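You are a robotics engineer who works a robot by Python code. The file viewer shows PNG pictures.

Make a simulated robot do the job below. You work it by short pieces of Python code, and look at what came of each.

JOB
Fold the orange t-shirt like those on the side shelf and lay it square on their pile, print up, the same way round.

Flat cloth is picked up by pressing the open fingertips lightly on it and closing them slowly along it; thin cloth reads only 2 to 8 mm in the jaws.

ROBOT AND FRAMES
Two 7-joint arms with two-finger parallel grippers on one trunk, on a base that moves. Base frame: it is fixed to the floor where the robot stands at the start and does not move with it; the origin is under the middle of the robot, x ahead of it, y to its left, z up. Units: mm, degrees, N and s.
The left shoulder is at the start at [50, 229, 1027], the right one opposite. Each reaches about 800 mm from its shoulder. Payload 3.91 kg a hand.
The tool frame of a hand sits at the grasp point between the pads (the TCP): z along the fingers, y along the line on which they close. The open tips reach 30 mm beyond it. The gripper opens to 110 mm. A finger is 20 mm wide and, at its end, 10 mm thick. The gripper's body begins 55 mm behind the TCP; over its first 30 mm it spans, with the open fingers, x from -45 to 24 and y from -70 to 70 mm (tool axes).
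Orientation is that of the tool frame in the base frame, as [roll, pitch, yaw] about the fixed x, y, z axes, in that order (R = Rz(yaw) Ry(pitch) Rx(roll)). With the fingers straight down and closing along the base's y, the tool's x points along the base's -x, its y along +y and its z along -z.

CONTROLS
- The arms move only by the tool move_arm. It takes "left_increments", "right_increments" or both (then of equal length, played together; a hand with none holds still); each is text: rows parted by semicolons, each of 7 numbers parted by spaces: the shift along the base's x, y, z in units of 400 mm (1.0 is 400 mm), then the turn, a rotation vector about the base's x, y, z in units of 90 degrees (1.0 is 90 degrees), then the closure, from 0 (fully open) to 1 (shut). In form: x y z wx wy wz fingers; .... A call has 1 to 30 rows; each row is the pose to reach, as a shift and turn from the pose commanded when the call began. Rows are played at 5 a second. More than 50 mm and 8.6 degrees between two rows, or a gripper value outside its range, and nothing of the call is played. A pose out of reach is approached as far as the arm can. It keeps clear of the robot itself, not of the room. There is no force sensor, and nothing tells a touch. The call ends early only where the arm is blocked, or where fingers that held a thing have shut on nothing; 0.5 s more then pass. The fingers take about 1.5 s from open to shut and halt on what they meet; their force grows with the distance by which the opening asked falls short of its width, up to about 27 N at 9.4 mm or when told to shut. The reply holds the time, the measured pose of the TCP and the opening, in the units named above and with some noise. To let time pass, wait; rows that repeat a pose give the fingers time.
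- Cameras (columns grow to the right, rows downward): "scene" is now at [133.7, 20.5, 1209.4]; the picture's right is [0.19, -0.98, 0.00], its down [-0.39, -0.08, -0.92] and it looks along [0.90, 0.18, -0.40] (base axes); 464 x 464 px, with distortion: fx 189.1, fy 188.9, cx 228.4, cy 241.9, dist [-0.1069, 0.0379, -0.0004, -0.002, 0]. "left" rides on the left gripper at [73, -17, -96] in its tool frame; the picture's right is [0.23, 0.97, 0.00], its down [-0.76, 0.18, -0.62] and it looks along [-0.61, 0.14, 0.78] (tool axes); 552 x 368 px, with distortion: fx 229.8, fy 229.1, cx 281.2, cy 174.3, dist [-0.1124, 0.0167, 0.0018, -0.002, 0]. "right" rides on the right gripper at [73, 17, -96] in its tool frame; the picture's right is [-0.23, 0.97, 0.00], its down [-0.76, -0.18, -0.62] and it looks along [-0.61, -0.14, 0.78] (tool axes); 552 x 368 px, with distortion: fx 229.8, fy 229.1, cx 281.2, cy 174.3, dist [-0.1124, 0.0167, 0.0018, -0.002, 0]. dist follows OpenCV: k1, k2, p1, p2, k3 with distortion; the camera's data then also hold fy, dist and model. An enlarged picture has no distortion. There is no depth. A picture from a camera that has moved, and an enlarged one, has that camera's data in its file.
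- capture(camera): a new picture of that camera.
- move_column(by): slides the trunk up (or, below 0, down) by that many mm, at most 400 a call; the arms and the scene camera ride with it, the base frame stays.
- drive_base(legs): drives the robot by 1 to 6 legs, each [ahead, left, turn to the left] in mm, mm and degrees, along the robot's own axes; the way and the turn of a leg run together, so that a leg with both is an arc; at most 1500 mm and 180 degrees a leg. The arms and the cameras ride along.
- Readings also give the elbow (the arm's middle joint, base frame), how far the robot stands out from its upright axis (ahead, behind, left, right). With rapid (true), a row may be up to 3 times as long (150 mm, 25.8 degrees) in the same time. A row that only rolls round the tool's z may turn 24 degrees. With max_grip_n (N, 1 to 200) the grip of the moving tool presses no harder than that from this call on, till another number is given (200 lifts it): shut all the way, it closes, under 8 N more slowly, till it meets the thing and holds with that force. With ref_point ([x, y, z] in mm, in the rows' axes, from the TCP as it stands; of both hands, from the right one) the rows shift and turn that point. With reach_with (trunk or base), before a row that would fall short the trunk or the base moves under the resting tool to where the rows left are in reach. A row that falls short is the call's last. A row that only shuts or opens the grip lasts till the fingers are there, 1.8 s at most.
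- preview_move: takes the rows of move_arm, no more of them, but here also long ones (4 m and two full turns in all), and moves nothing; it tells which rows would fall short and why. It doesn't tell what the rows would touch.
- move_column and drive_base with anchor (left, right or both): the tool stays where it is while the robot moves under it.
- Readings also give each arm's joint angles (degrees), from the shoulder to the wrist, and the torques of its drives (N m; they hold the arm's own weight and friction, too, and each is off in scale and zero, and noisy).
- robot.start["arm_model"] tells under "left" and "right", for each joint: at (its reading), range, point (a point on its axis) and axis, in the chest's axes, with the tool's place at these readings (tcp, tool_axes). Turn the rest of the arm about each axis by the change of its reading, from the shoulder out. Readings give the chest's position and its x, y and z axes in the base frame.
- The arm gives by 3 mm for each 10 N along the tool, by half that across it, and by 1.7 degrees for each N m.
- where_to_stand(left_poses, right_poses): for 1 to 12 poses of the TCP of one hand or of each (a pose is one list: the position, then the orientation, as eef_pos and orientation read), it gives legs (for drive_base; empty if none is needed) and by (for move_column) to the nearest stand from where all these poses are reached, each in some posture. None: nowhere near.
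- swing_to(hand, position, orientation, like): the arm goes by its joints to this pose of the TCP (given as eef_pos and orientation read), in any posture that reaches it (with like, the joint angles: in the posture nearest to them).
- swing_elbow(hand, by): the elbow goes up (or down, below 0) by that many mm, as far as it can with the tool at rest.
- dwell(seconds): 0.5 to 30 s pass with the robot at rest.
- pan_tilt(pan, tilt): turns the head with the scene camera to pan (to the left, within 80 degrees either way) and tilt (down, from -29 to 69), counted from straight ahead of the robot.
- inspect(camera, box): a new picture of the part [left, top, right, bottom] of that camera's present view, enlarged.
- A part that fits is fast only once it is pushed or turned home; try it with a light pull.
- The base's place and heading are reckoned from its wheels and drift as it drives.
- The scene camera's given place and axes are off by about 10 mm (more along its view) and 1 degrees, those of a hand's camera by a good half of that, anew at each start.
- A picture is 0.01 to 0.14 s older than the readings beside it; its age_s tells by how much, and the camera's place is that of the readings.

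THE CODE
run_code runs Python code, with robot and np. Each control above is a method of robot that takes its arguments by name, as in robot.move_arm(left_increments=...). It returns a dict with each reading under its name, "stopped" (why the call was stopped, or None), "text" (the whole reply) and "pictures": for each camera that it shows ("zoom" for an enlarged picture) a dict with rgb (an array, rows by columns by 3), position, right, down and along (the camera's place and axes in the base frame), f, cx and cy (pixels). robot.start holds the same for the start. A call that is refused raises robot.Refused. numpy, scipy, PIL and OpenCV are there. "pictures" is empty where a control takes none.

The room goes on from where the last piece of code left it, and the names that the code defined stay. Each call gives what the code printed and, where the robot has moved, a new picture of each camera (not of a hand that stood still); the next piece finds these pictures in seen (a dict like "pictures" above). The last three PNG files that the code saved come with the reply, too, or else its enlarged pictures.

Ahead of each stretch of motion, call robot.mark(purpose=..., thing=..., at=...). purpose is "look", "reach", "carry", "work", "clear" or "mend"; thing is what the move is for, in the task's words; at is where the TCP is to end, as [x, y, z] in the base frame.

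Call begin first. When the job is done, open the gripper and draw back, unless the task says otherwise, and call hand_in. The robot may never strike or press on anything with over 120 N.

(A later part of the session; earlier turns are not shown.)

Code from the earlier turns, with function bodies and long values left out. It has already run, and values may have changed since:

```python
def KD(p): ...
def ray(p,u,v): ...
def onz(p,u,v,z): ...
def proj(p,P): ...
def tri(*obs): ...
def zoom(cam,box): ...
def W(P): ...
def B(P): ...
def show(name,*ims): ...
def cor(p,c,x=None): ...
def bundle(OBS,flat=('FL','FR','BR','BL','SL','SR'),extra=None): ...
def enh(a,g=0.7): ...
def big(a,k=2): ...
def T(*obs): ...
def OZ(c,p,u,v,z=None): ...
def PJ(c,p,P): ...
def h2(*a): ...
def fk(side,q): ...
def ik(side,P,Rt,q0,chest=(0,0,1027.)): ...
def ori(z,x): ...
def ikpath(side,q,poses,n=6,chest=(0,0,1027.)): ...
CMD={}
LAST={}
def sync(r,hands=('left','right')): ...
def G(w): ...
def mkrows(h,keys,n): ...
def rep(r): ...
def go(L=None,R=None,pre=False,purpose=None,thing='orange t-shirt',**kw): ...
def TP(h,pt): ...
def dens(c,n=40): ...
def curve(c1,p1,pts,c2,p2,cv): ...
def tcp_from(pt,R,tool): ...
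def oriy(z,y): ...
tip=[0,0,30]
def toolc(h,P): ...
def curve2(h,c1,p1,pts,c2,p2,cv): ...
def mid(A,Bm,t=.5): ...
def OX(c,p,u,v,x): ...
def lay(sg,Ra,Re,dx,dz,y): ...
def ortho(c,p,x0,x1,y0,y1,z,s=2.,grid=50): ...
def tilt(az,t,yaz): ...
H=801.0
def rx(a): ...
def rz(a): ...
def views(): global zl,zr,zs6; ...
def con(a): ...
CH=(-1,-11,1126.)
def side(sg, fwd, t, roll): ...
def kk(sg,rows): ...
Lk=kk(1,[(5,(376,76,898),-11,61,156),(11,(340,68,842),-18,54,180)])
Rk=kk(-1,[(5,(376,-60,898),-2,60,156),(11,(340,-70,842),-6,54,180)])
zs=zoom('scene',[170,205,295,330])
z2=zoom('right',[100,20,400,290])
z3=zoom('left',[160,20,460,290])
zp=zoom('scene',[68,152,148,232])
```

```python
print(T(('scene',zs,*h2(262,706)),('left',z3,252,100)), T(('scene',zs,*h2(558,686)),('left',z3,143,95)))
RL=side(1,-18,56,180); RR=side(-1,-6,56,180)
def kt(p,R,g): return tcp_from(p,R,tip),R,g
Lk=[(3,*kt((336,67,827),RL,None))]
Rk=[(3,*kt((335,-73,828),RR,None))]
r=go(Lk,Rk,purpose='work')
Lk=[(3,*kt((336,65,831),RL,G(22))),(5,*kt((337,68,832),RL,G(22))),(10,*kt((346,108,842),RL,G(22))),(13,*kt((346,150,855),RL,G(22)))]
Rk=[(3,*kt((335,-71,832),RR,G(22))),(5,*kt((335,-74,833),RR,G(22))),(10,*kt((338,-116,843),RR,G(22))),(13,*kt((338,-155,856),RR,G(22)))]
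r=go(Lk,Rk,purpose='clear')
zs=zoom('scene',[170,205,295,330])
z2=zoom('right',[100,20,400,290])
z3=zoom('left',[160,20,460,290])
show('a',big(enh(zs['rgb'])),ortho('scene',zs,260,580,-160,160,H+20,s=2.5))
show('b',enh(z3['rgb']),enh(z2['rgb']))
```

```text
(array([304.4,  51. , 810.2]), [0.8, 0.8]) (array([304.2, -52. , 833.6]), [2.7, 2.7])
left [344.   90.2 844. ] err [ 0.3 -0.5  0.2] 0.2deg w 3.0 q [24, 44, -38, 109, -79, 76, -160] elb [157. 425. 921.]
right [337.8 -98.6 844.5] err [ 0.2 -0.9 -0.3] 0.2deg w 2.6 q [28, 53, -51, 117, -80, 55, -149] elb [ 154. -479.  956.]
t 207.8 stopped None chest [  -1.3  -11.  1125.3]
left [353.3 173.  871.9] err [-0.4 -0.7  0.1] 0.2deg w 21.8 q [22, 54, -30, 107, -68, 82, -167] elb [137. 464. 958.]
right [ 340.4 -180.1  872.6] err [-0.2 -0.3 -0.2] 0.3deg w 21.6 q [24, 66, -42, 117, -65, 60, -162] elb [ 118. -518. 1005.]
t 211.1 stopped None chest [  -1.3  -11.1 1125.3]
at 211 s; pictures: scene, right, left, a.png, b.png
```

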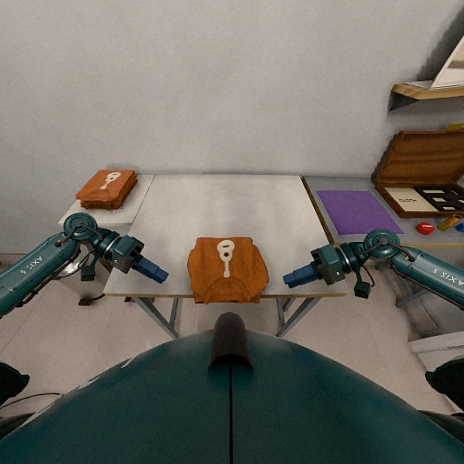

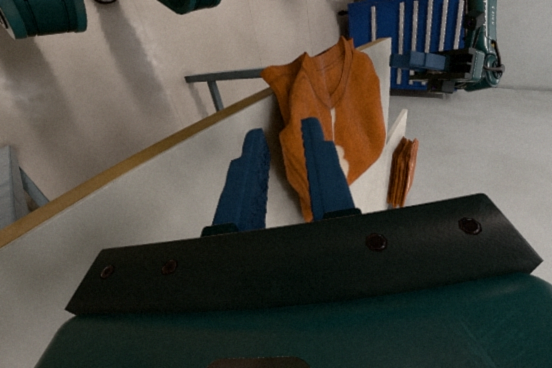

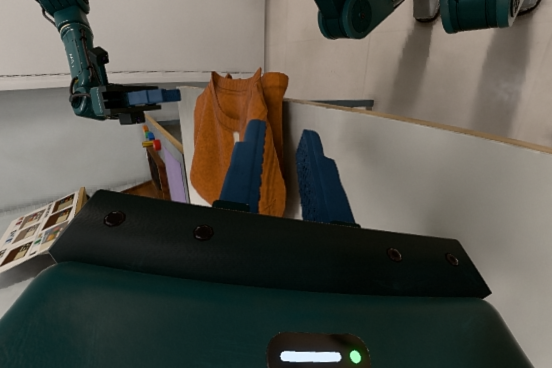

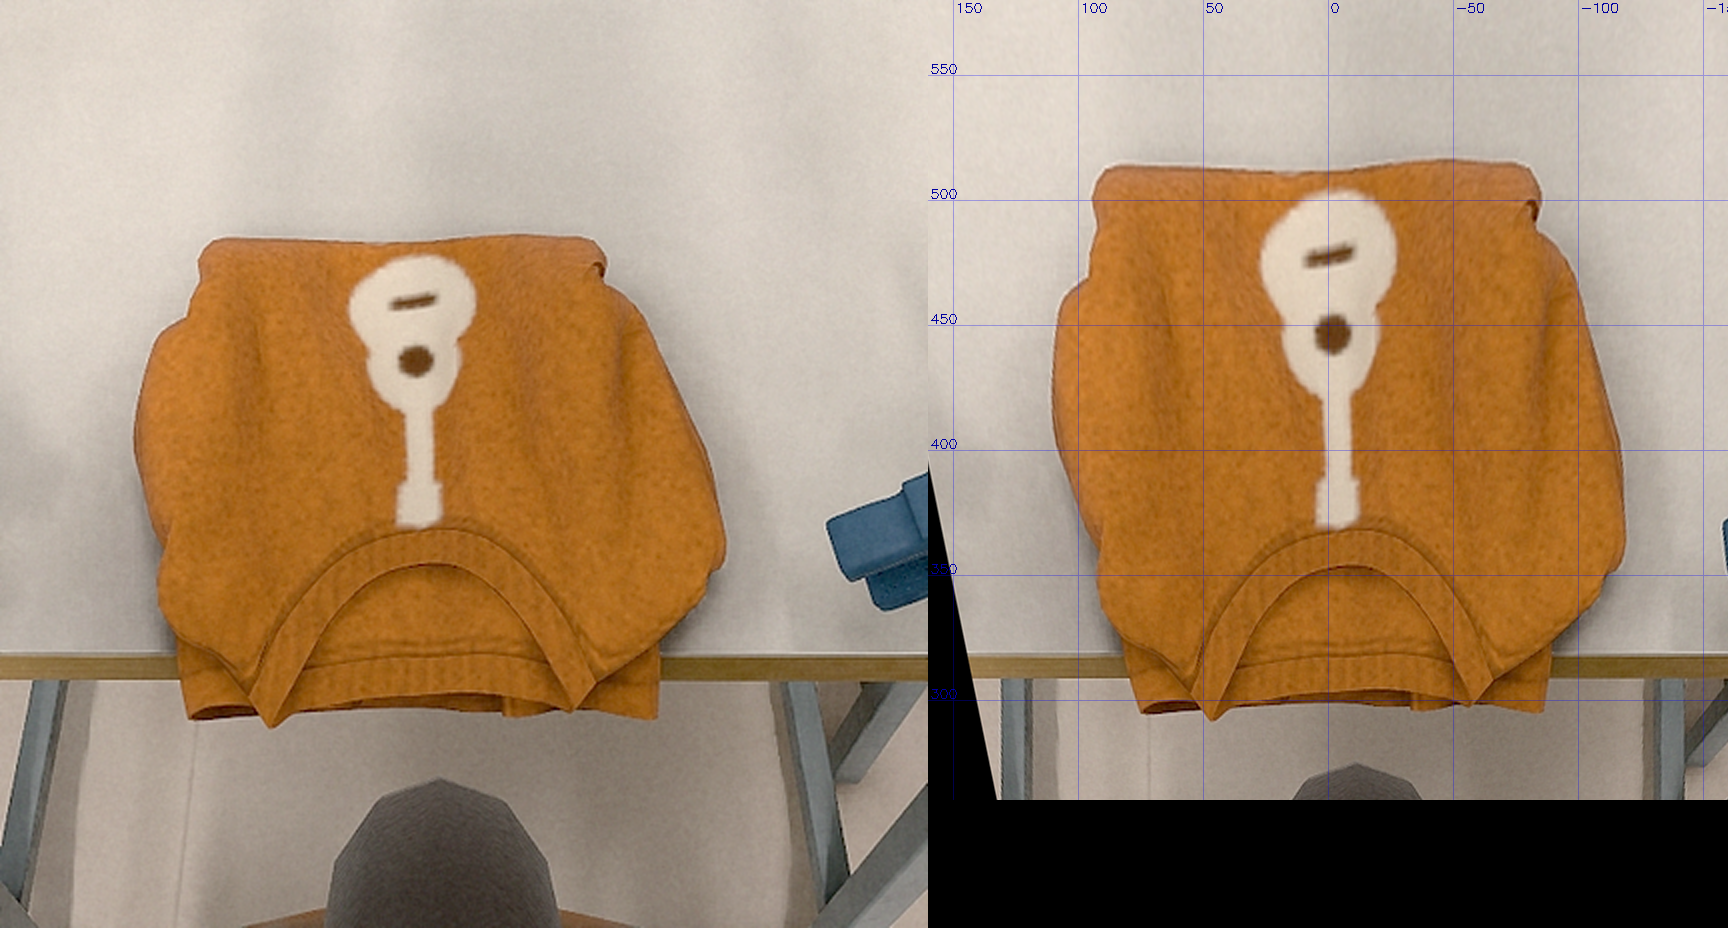

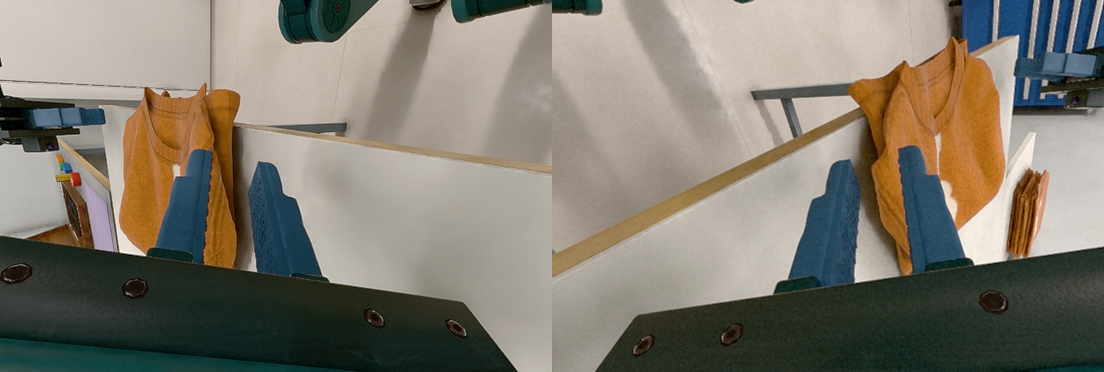

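```python
z2=zoom('right',[230,20,410,140])
z3=zoom('left',[170,50,350,170])
show('a',big(enh(z3['rgb'])))
show('b',big(enh(z2['rgb'])))
```

```text
at 211 s; pictures: a.png, b.png
```

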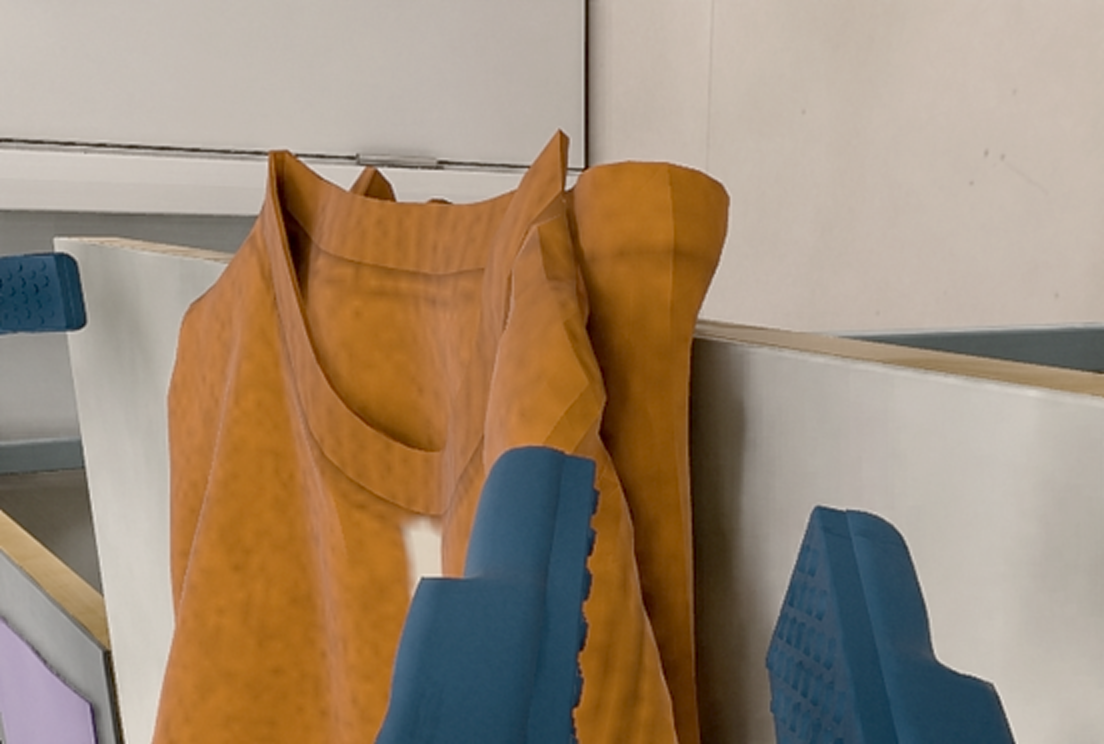

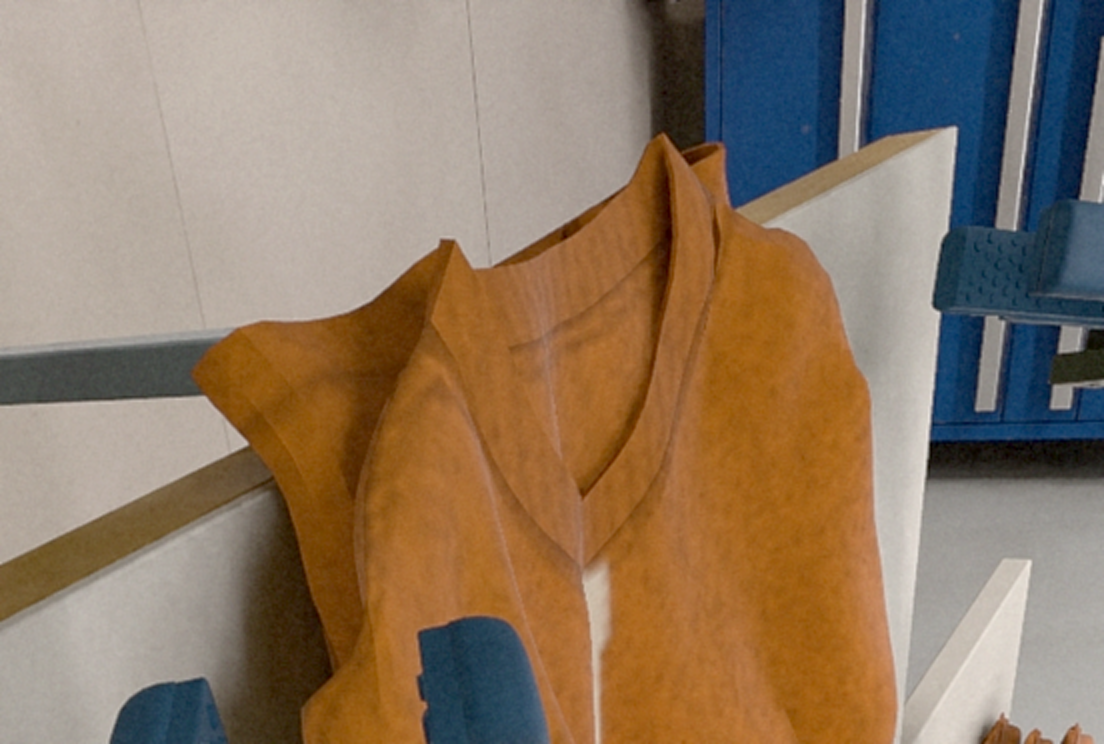

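```python
print(CMD['left'][0],CMD['right'][0],CMD['left'][2])
print('neckL',T(('scene',zs,*h2(272,727)),('left',z3,*h2(561,131)),('right',z2,*h2(663,134))))
print('neckR',T(('scene',zs,*h2(573,712)),('left',z3,*h2(277,151)),('right',z2,*h2(445,240))))
print('L corner',T(('scene',zs,*h2(160,605)),('left',z3,*h2(600,405))))
print('L corner b',T(('scene',zs,*h2(185,640)),('left',z3,*h2(585,340))))
print('R notch',T(('scene',zs,*h2(708,573)),('right',z2,*h2(362,620))))
print('R corner',T(('scene',zs,*h2(722,566)),('right',z2,*h2(303,710))))
print('R sh',T(('scene',zs,*h2(700,605)),('right',z2,*h2(357,520))))
print('hemR',T(('scene',zs,*h2(657,718)),('right',z2,*h2(192,372))))
print('hemL',T(('scene',zs,*h2(189,719)),('left',z3,*h2(727,190))))
```

```text
[353.7 173.7 871.8] [ 340.6 -179.7  872.8] 0.8
neckL (array([300.2,  49. , 807.1]), [3.2, 1.9, 2.6])
neckR (array([303.3, -57.5, 815.7]), [3.7, 3.7, 1.3])
L corner (array([338.6,  89.6, 822.2]), [2.2, 2.2])
L corner b (array([328.8,  79.6, 818. ]), [3.8, 3.8])
R notch (array([ 346. , -109.2,  827.4]), [0.6, 0.6])
R corner (array([ 355.9, -117.2,  818.5]), [1.6, 1.6])
R sh (array([ 333. , -104.9,  826.5]), [1.3, 1.3])
hemR (array([311. , -91.8, 787.3]), [2.4, 2.4])
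hemL (array([307.9,  79.5, 791.8]), [1.8, 1.8])
at 211 s; pictures: none, as the robot has not moved
```

```python
Lk=[(4,*kt((338,104,832),RL,G(32))),(6,*kt((336,88,829),RL,G(32))),(10,*kt((342,64,829),RL,G(32)))]
Rk=[(4,*kt((345,-126,827),RR,G(32))),(6,*kt((347,-110,825),RR,G(32))),(10,*kt((352,-86,825),RR,G(32)))]
r=go(Lk,Rk,purpose='mend')
zs=zoom('scene',[170,205,295,330])
z2=zoom('right',[190,40,400,180])
z3=zoom('left',[170,40,380,180])
show('a',big(enh(zs['rgb'])))
show('b',enh(z3['rgb']),enh(z2['rgb']))
```

```text
left [349.7  87.  845.6] err [ 0.1 -0.7 -0.2] 0.1deg w 32.8 q [25, 43, -39, 108, -79, 76, -159] elb [163. 421. 920.]
right [ 354.3 -110.8  841.5] err [-0.3 -0.1 -0.3] 0.1deg w 32.6 q [28, 52, -49, 113, -78, 58, -153] elb [ 156. -477.  955.]
t 213.3 stopped None chest [  -1.3  -11.  1125.3]
at 213 s; pictures: scene, right, left, a.png, b.png
```

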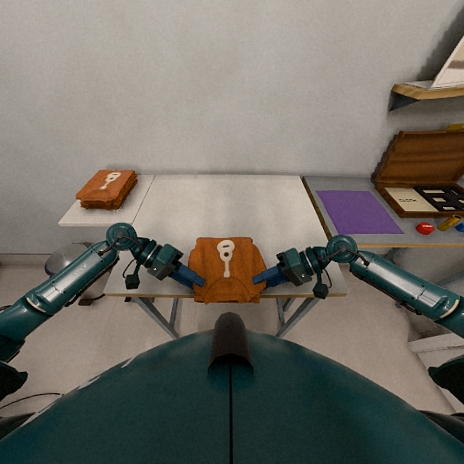

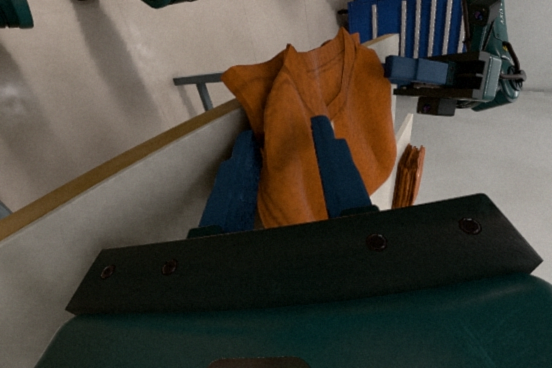

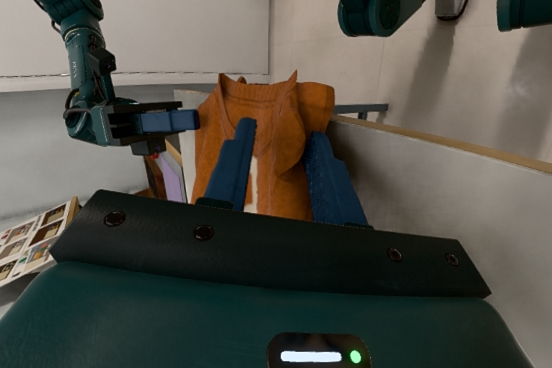

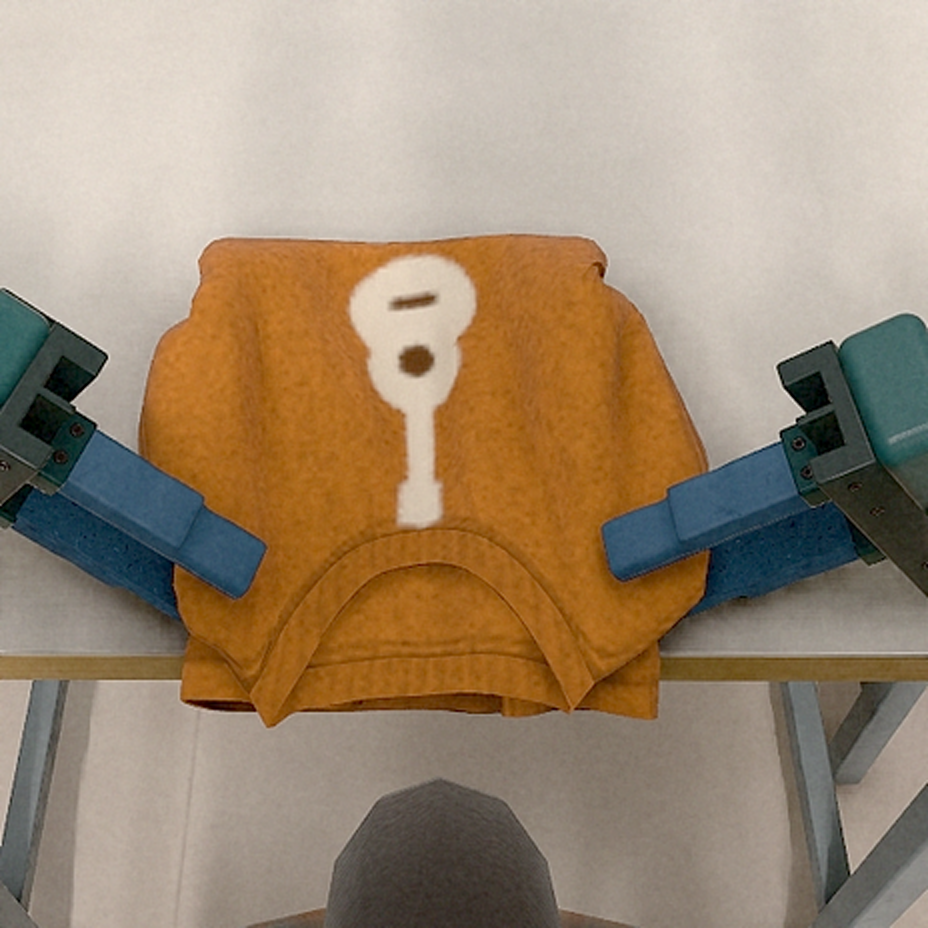

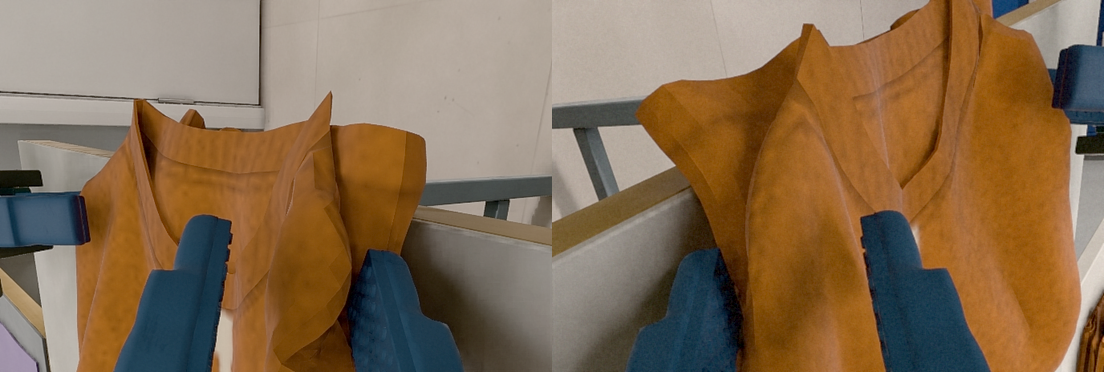

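```python
Lk=[(7,*kt((345,52,830),RL,G(32)))]
Rk=[(2,*kt((353,-79,829),RR,G(32))),(7,*kt((355,-57,831),RR,G(32)))]
r=go(Lk,Rk,purpose='mend')
zs=zoom('scene',[170,205,295,330])
z2=zoom('right',[170,60,410,220])
z3=zoom('left',[150,60,390,220])
show('a',big(enh(zs['rgb'])),ortho('scene',zs,260,580,-160,160,H+25,s=2.5))
show('b',enh(z3['rgb']),enh(z2['rgb']))
```

```text
left [352.3  75.3 846.6] err [-0.3 -0.4 -0.2] 0.2deg w 32.8 q [26, 41, -40, 108, -80, 76, -158] elb [169. 413. 916.]
right [358.2 -82.5 847.5] err [ 0.6 -0.7 -0.3] 0.1deg w 32.6 q [31, 48, -51, 113, -82, 57, -148] elb [ 172. -461.  945.]
t 215.1 stopped None chest [  -1.3  -11.  1125.3]
at 215 s; pictures: scene, right, left, a.png, b.png
```

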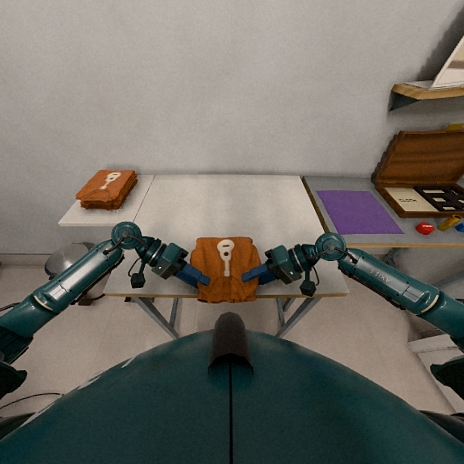

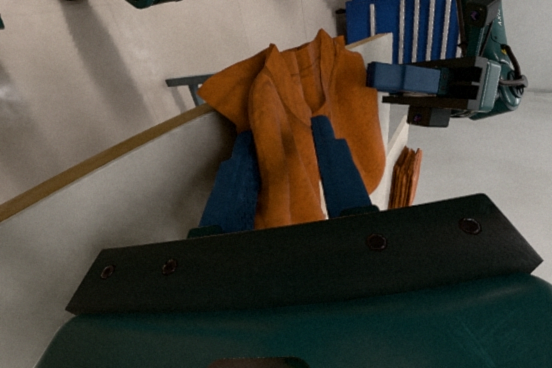

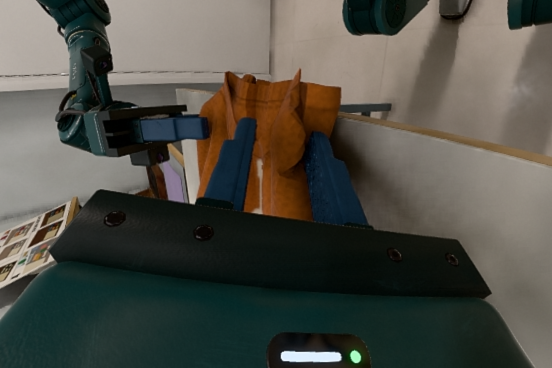

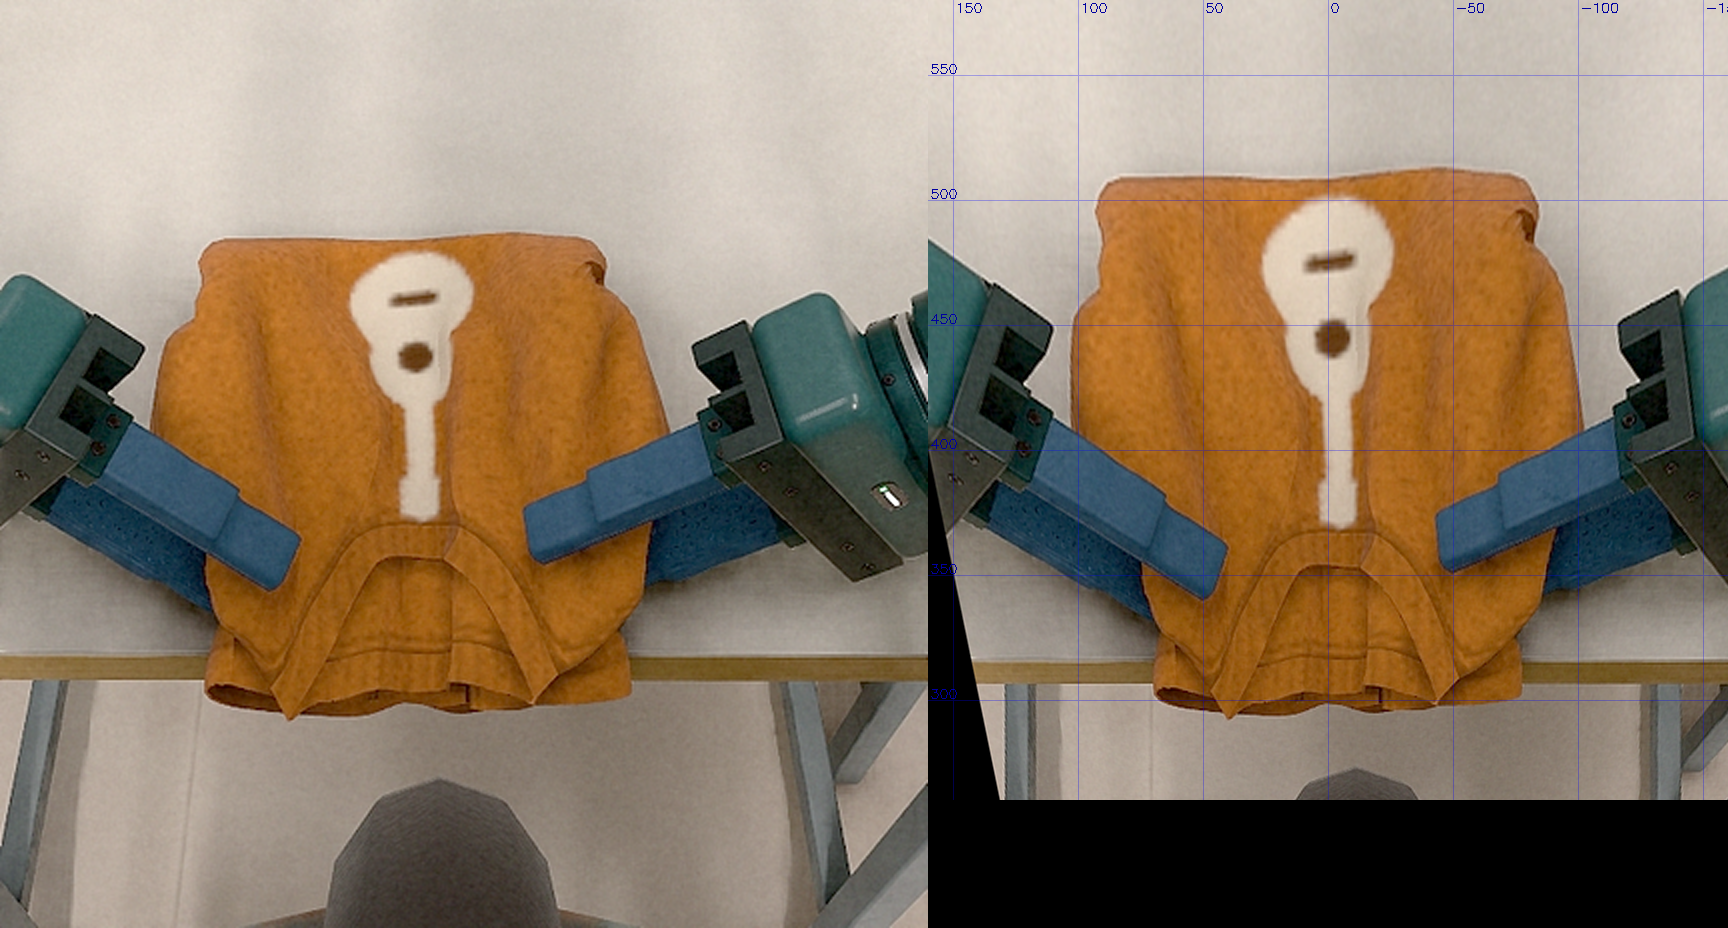

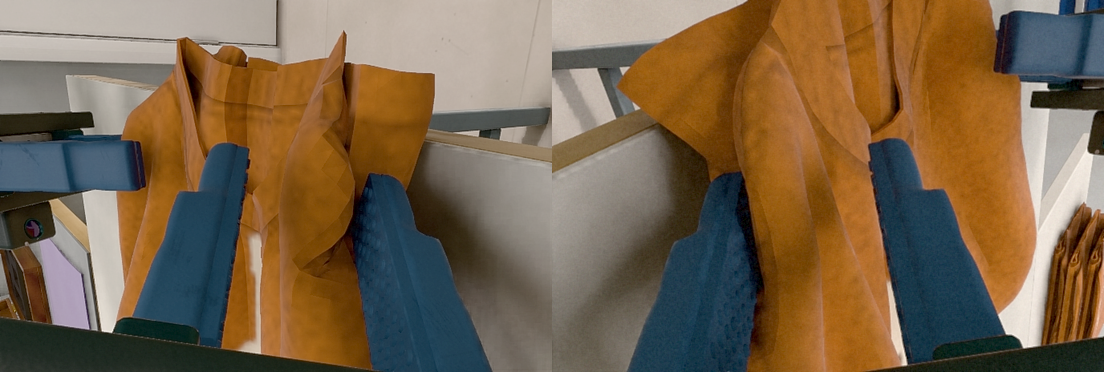

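```python
Lk=[(6,*kt((347,55,823),RL,1.)),(8,*kt((347,56,823),RL,1.)),(12,*kt((347,67,825),RL,1.)),(16,*kt((352,68,850),RL,1.))]
Rk=[(6,*kt((356,-61,824),RR,1.)),(8,*kt((356,-62,824),RR,1.)),(12,*kt((356,-72,825),RR,1.)),(16,*kt((361,-73,850),RR,1.))]
r=go(Lk,Rk,purpose='mend')
zs=zoom('scene',[170,205,295,330])
z2=zoom('right',[170,60,410,220])
z3=zoom('left',[150,60,390,220])
show('a',big(enh(zs['rgb'])),ortho('scene',zs,260,580,-160,160,H+25,s=2.5))
show('b',enh(z3['rgb']),enh(z2['rgb']))
```

```text
left [359.4  90.8 866.6] err [-0.3 -0.9 -0.2] 0.1deg w 3.6 q [28, 43, -38, 108, -77, 78, -158] elb [173. 422. 926.]
right [363.7 -98.1 866.7] err [ 0.1 -0.4 -0.1] 0.0deg w 3.6 q [32, 50, -49, 114, -78, 59, -148] elb [ 171. -470.  956.]
t 219.5 stopped None chest [  -1.4  -11.1 1125.3]
at 220 s; pictures: scene, right, left, a.png, b.png
```

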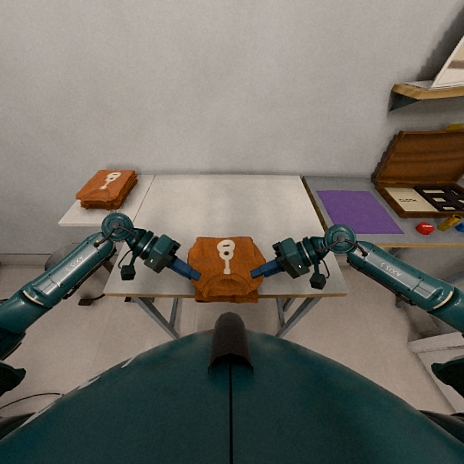

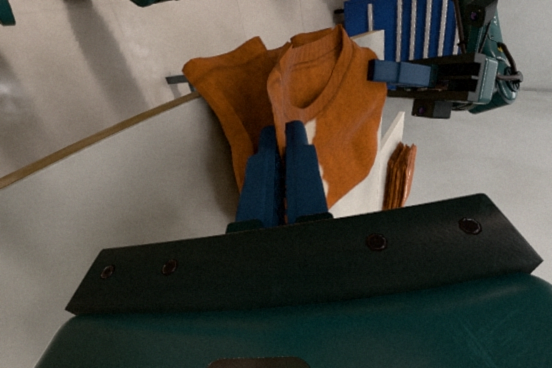

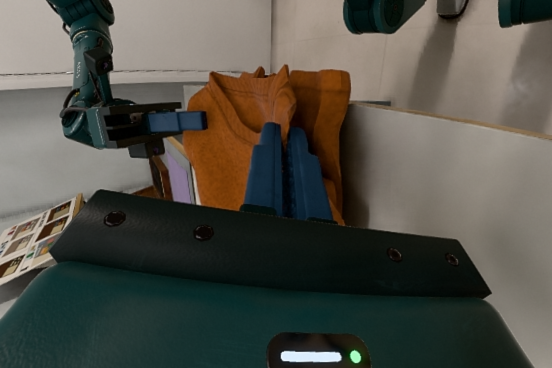

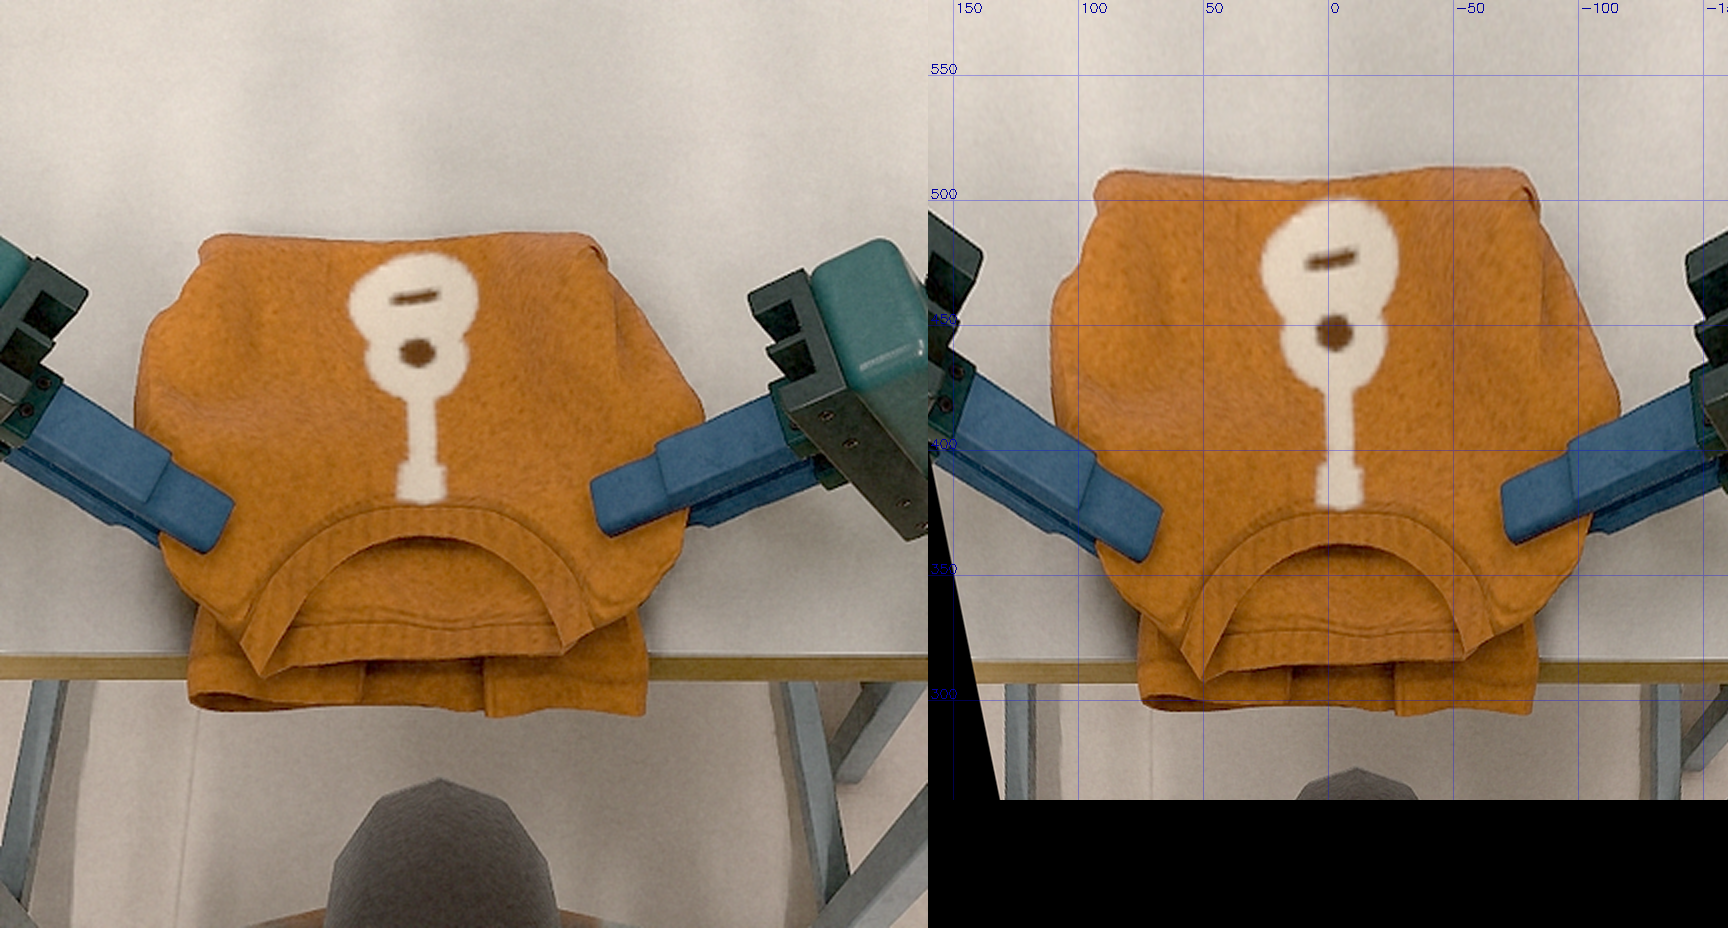

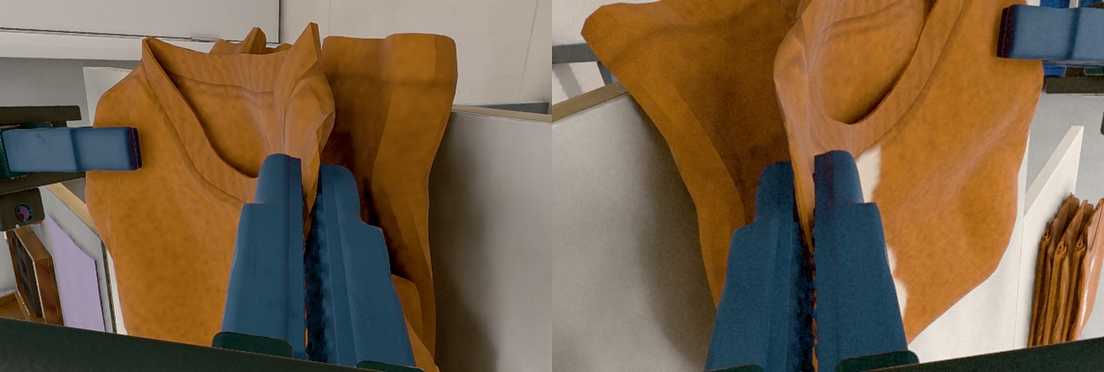

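```python
Lk=kk(1,[(6,(385,68,905),-11,61,152),(13,(450,70,955),0,71,117),(20,(535,73,972),12,76,84)])
Rk=kk(-1,[(6,(391,-71,903),-2,60,152),(13,(454,-69,953),5,69,117),(20,(537,-66,968),12,74,84)])
r=go(Lk,Rk,purpose='mend')
z1=zoom('scene',[175,175,285,305])
z2=zoom('right',[100,20,400,290])
z3=zoom('left',[160,20,460,290])
show('a',big(enh(z1['rgb'])))
show('b',enh(z3['rgb']),enh(z2['rgb']))
```

```text
left [528.6 100.5 979.2] err [-0.3 -1.  -0.1] 0.3deg w 3.6 q [43, 40, -37, 91, -64, 56, -55] elb [226. 409. 958.]
right [530.9 -94.2 975.8] err [-0.1 -0.  -0.5] 0.2deg w 3.6 q [50, 42, -50, 91, -61, 49, -54] elb [ 244. -435.  982.]
t 224.1 stopped None chest [  -1.6  -11.2 1126.2]
at 225 s; pictures: scene, right, left, a.png, b.png
```

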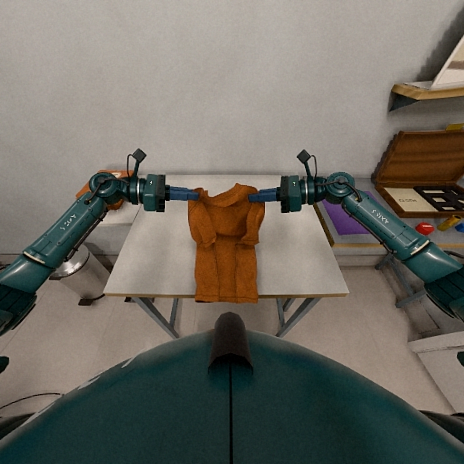

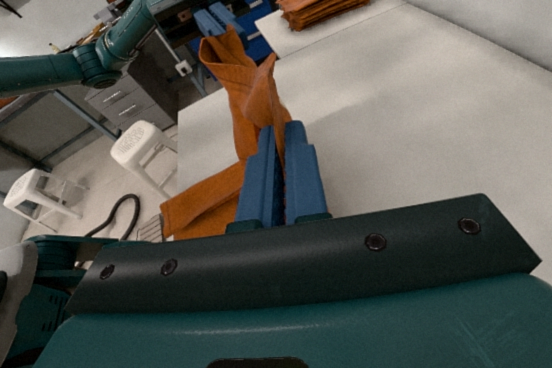

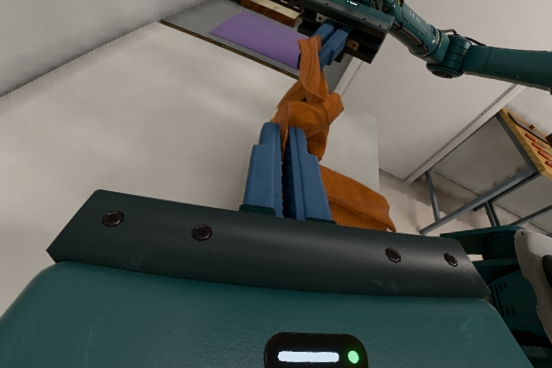

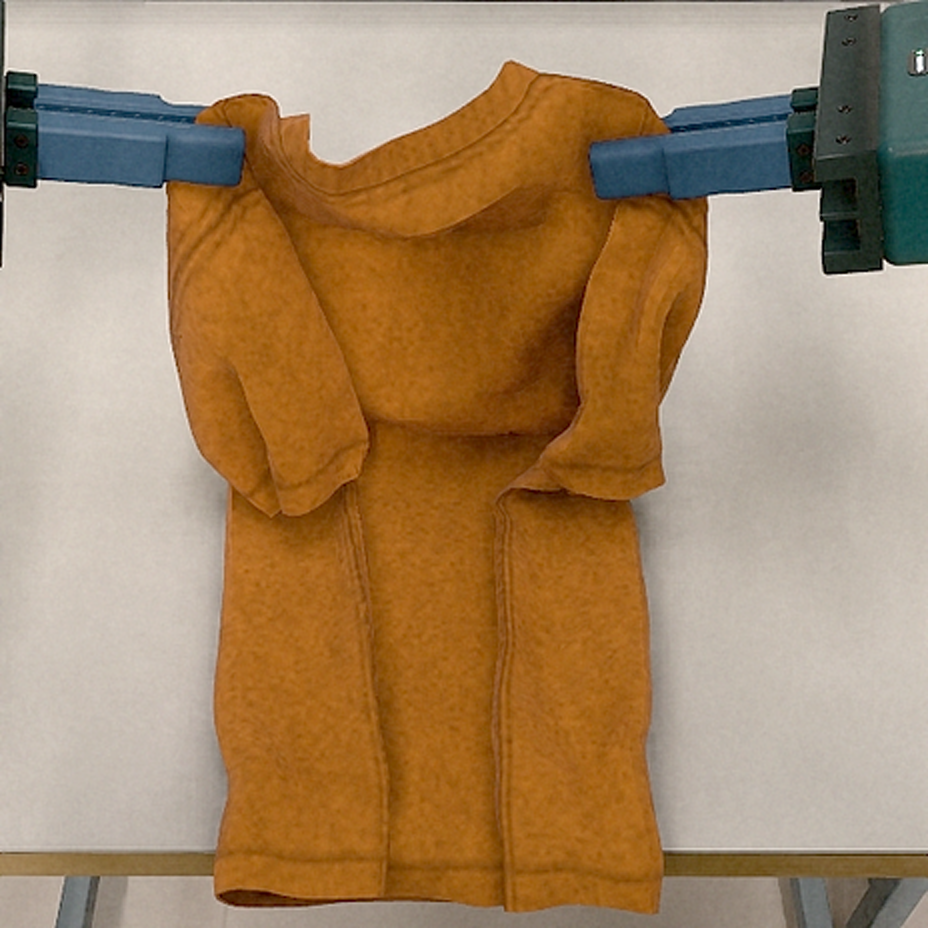

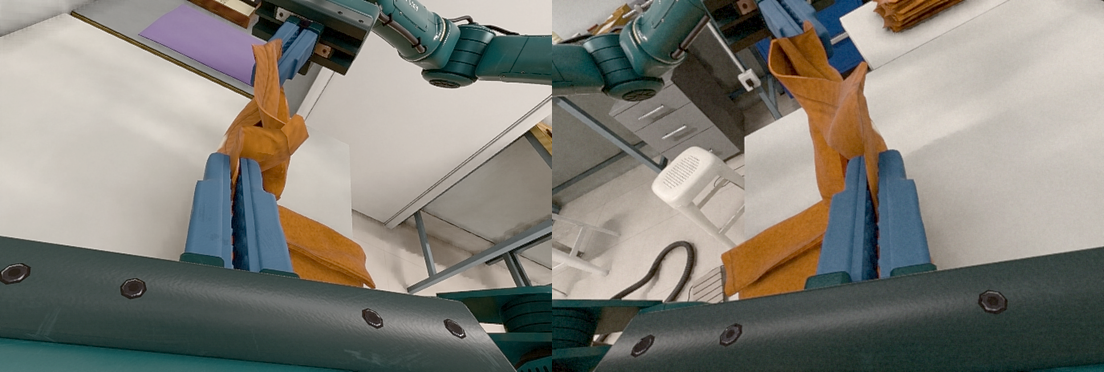

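```python
Lk=kk(1,[(6,(610,75,935),19,70,52),(12,(668,77,868),25,61,18),(17,(688,78,824),28,55,0)])
Rk=kk(-1,[(6,(608,-64,931),18,68,52),(12,(664,-63,866),22,60,18),(17,(682,-62,824),24,55,0)])
p=go(Lk,Rk,pre=True)
if 'every row' in p['text']:
    r=go(Lk,Rk,purpose='mend')
    zs=zoom('scene',[160,165,320,325])
    z1=zoom('scene',[190,180,270,260])
    show('a',big(enh(z1['rgb'])),ortho('scene',zs,270,780,-160,160,H+8,s=1.8))
```

```text
left max step (15, np.float64(6.8))
right max step (15, np.float64(6.7))
every row is in reach
left [676.3  98.9 841.3] err [-0.2 -0.8  0.1] 0.3deg w 3.6 q [62, 20, -60, 43, -73, 50, 24] elb [315. 309. 996.]
right [671.7 -85.5 840.6] err [-0.3 -1.1 -0.6] 0.4deg w 3.6 q [66, 17, -70, 40, -63, 48, 21] elb [ 327. -314. 1010.]
t 229.8 stopped None chest [  -1.6  -11.2 1126.2]
at 230 s; pictures: scene, right, left, a.png
```

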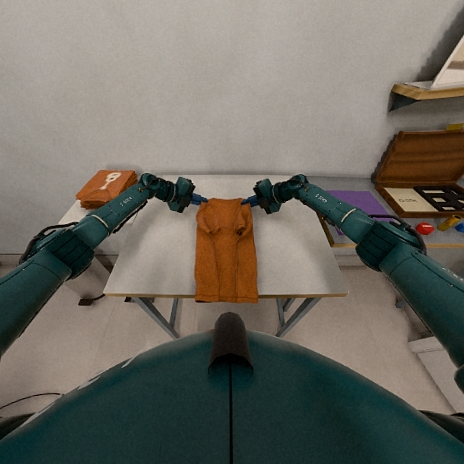

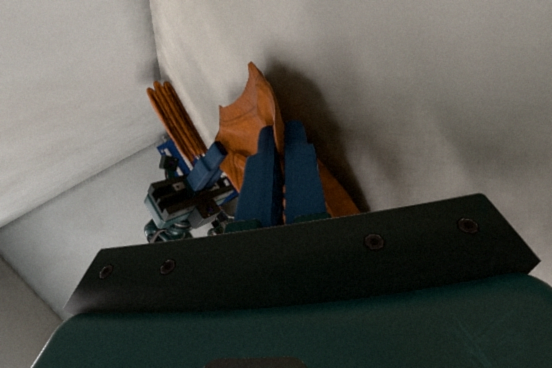

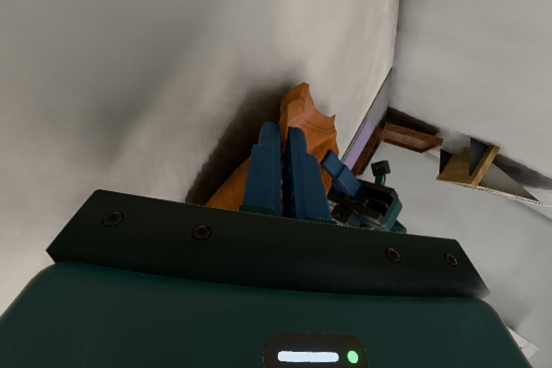

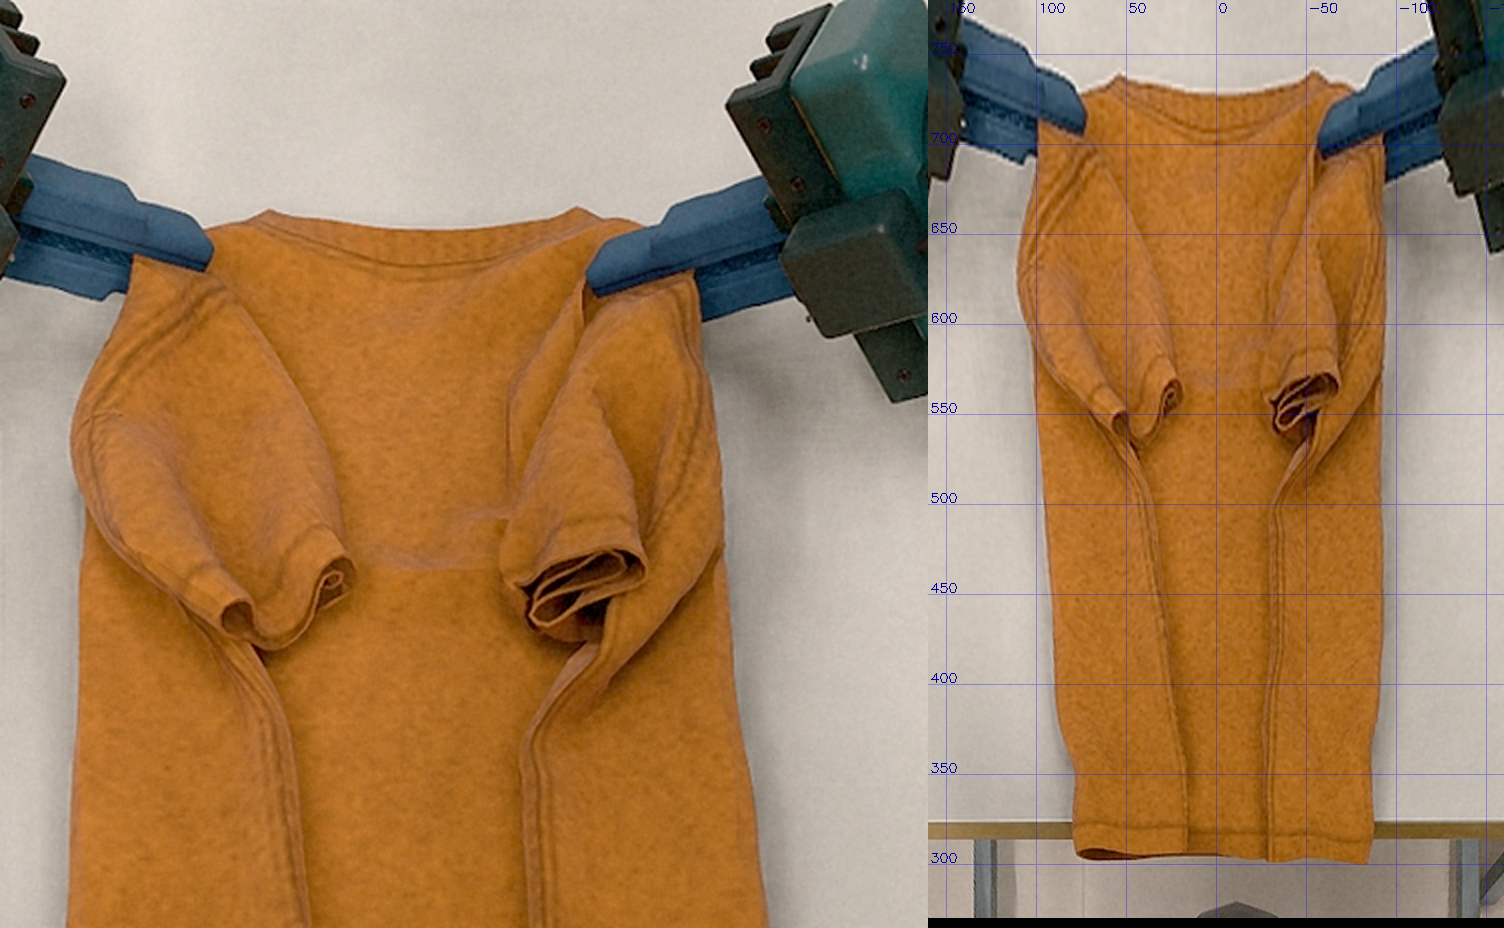

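```python
SL=side(1,28,55,0); SR=side(-1,24,55,0)
PL=side(1,50,42,90); PR=side(-1,60,40,90)
Lk=[(3,*kt((688,78,824),SL,G(22))),(4,*kt((688,79,824),SL,G(22))),(9,*kt((668,120,829),SL,G(22))),(14,*kt((625,160,880),side(1,35,52,30),G(26))),(24,*kt((530,130,925),PL,G(34)))]
Rk=[(3,*kt((682,-62,824),SR,G(22))),(4,*kt((682,-63,824),SR,G(22))),(9,*kt((662,-110,829),SR,G(22))),(14,*kt((615,-135,880),side(-1,35,52,30),G(26))),(24,*kt((535,-10,880),PR,G(34)))]
p=go(Lk,Rk,pre=True)
for h,k in(('left',Lk),('right',Rk)):
    ikpath(h,np.array(LAST[h+'_joint angles'],float),[(p_,R) for _,p_,R,_ in k[2:]],n=5,chest=CH)
for nm,k in(('L',Lk[-1]),('R',Rk[-1])):
    print(nm,[ (k[1]+k[2]@np.array(q)).round(0).tolist() for q in [(0,70,-60),(0,-70,-60),(73,0,-96),(0,0,-200)]])
```

```text
left max step (19, np.float64(7.0))
right max step (21, np.float64(6.6))
every row is in reach
left [656.5 141.7 846.2] [ 59.  29. -59.  53. -72.  51.  26.] 0.1 elbow [294. 353. 991.]
left [611.4 179.4 898.5] [ 59.  45. -61.  79. -82.  47.  21.] 0.0 elbow [ 252.  426. 1016.]
left [514.6 142.9 947.3] [  70.   55.  -73.  113. -113.   55.   19.] 0.0 elbow [ 233.  461. 1066.]
right [ 652.  -132.4  846.2] [ 64.  27. -69.  51. -63.  49.  22.] 0.1 elbow [ 307. -366. 1007.]
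right [ 601.4 -154.4  898.5] [ 68.  45. -77.  84. -82.  37.  31.] 0.0 elbow [ 268. -445. 1044.]
right [518.3 -19.6 903. ] [  84.   28.  -97.  105. -132.   58.   60.] 0.0 elbow [ 331. -367. 1093.]
L [[439.0, 115.0, 992.0], [529.0, 222.0, 992.0], [507.0, 149.0, 1067.0], [412.0, 229.0, 1096.0]]
R [[520.0, -100.0, 949.0], [450.0, 22.0, 949.0], [513.0, -23.0, 1023.0], [407.0, -84.0, 1056.0]]
at 230 s; pictures: scene
```

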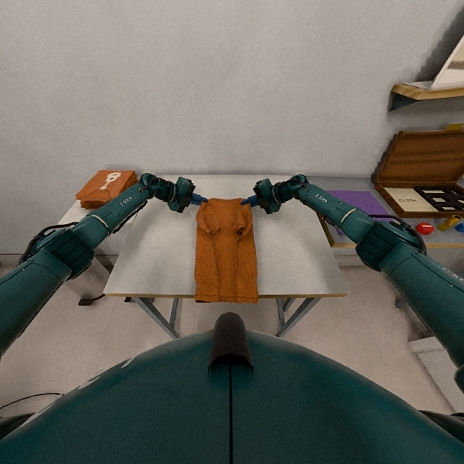

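```python
r=go(Lk[:4],Rk[:4],purpose='mend')
zs=zoom('scene',[160,165,320,325])
z1=zoom('scene',[190,180,270,260])
show('a',big(enh(z1['rgb'])),ortho('scene',zs,270,780,-160,160,H+8,s=1.8))
```

```text
left [611.5 178.9 898.4] err [ 0.  -0.4 -0.1] 0.2deg w 25.4 q [59, 45, -61, 79, -82, 47, 21] elb [ 252.  425. 1015.]
right [ 600.7 -154.5  898.8] err [-0.8 -0.2  0.3] 0.3deg w 25.4 q [70, 45, -80, 84, -80, 36, 30] elb [ 269. -445. 1049.]
t 233.6 stopped None chest [  -1.6  -11.1 1126.1]
at 234 s; pictures: scene, right, left, a.png
```

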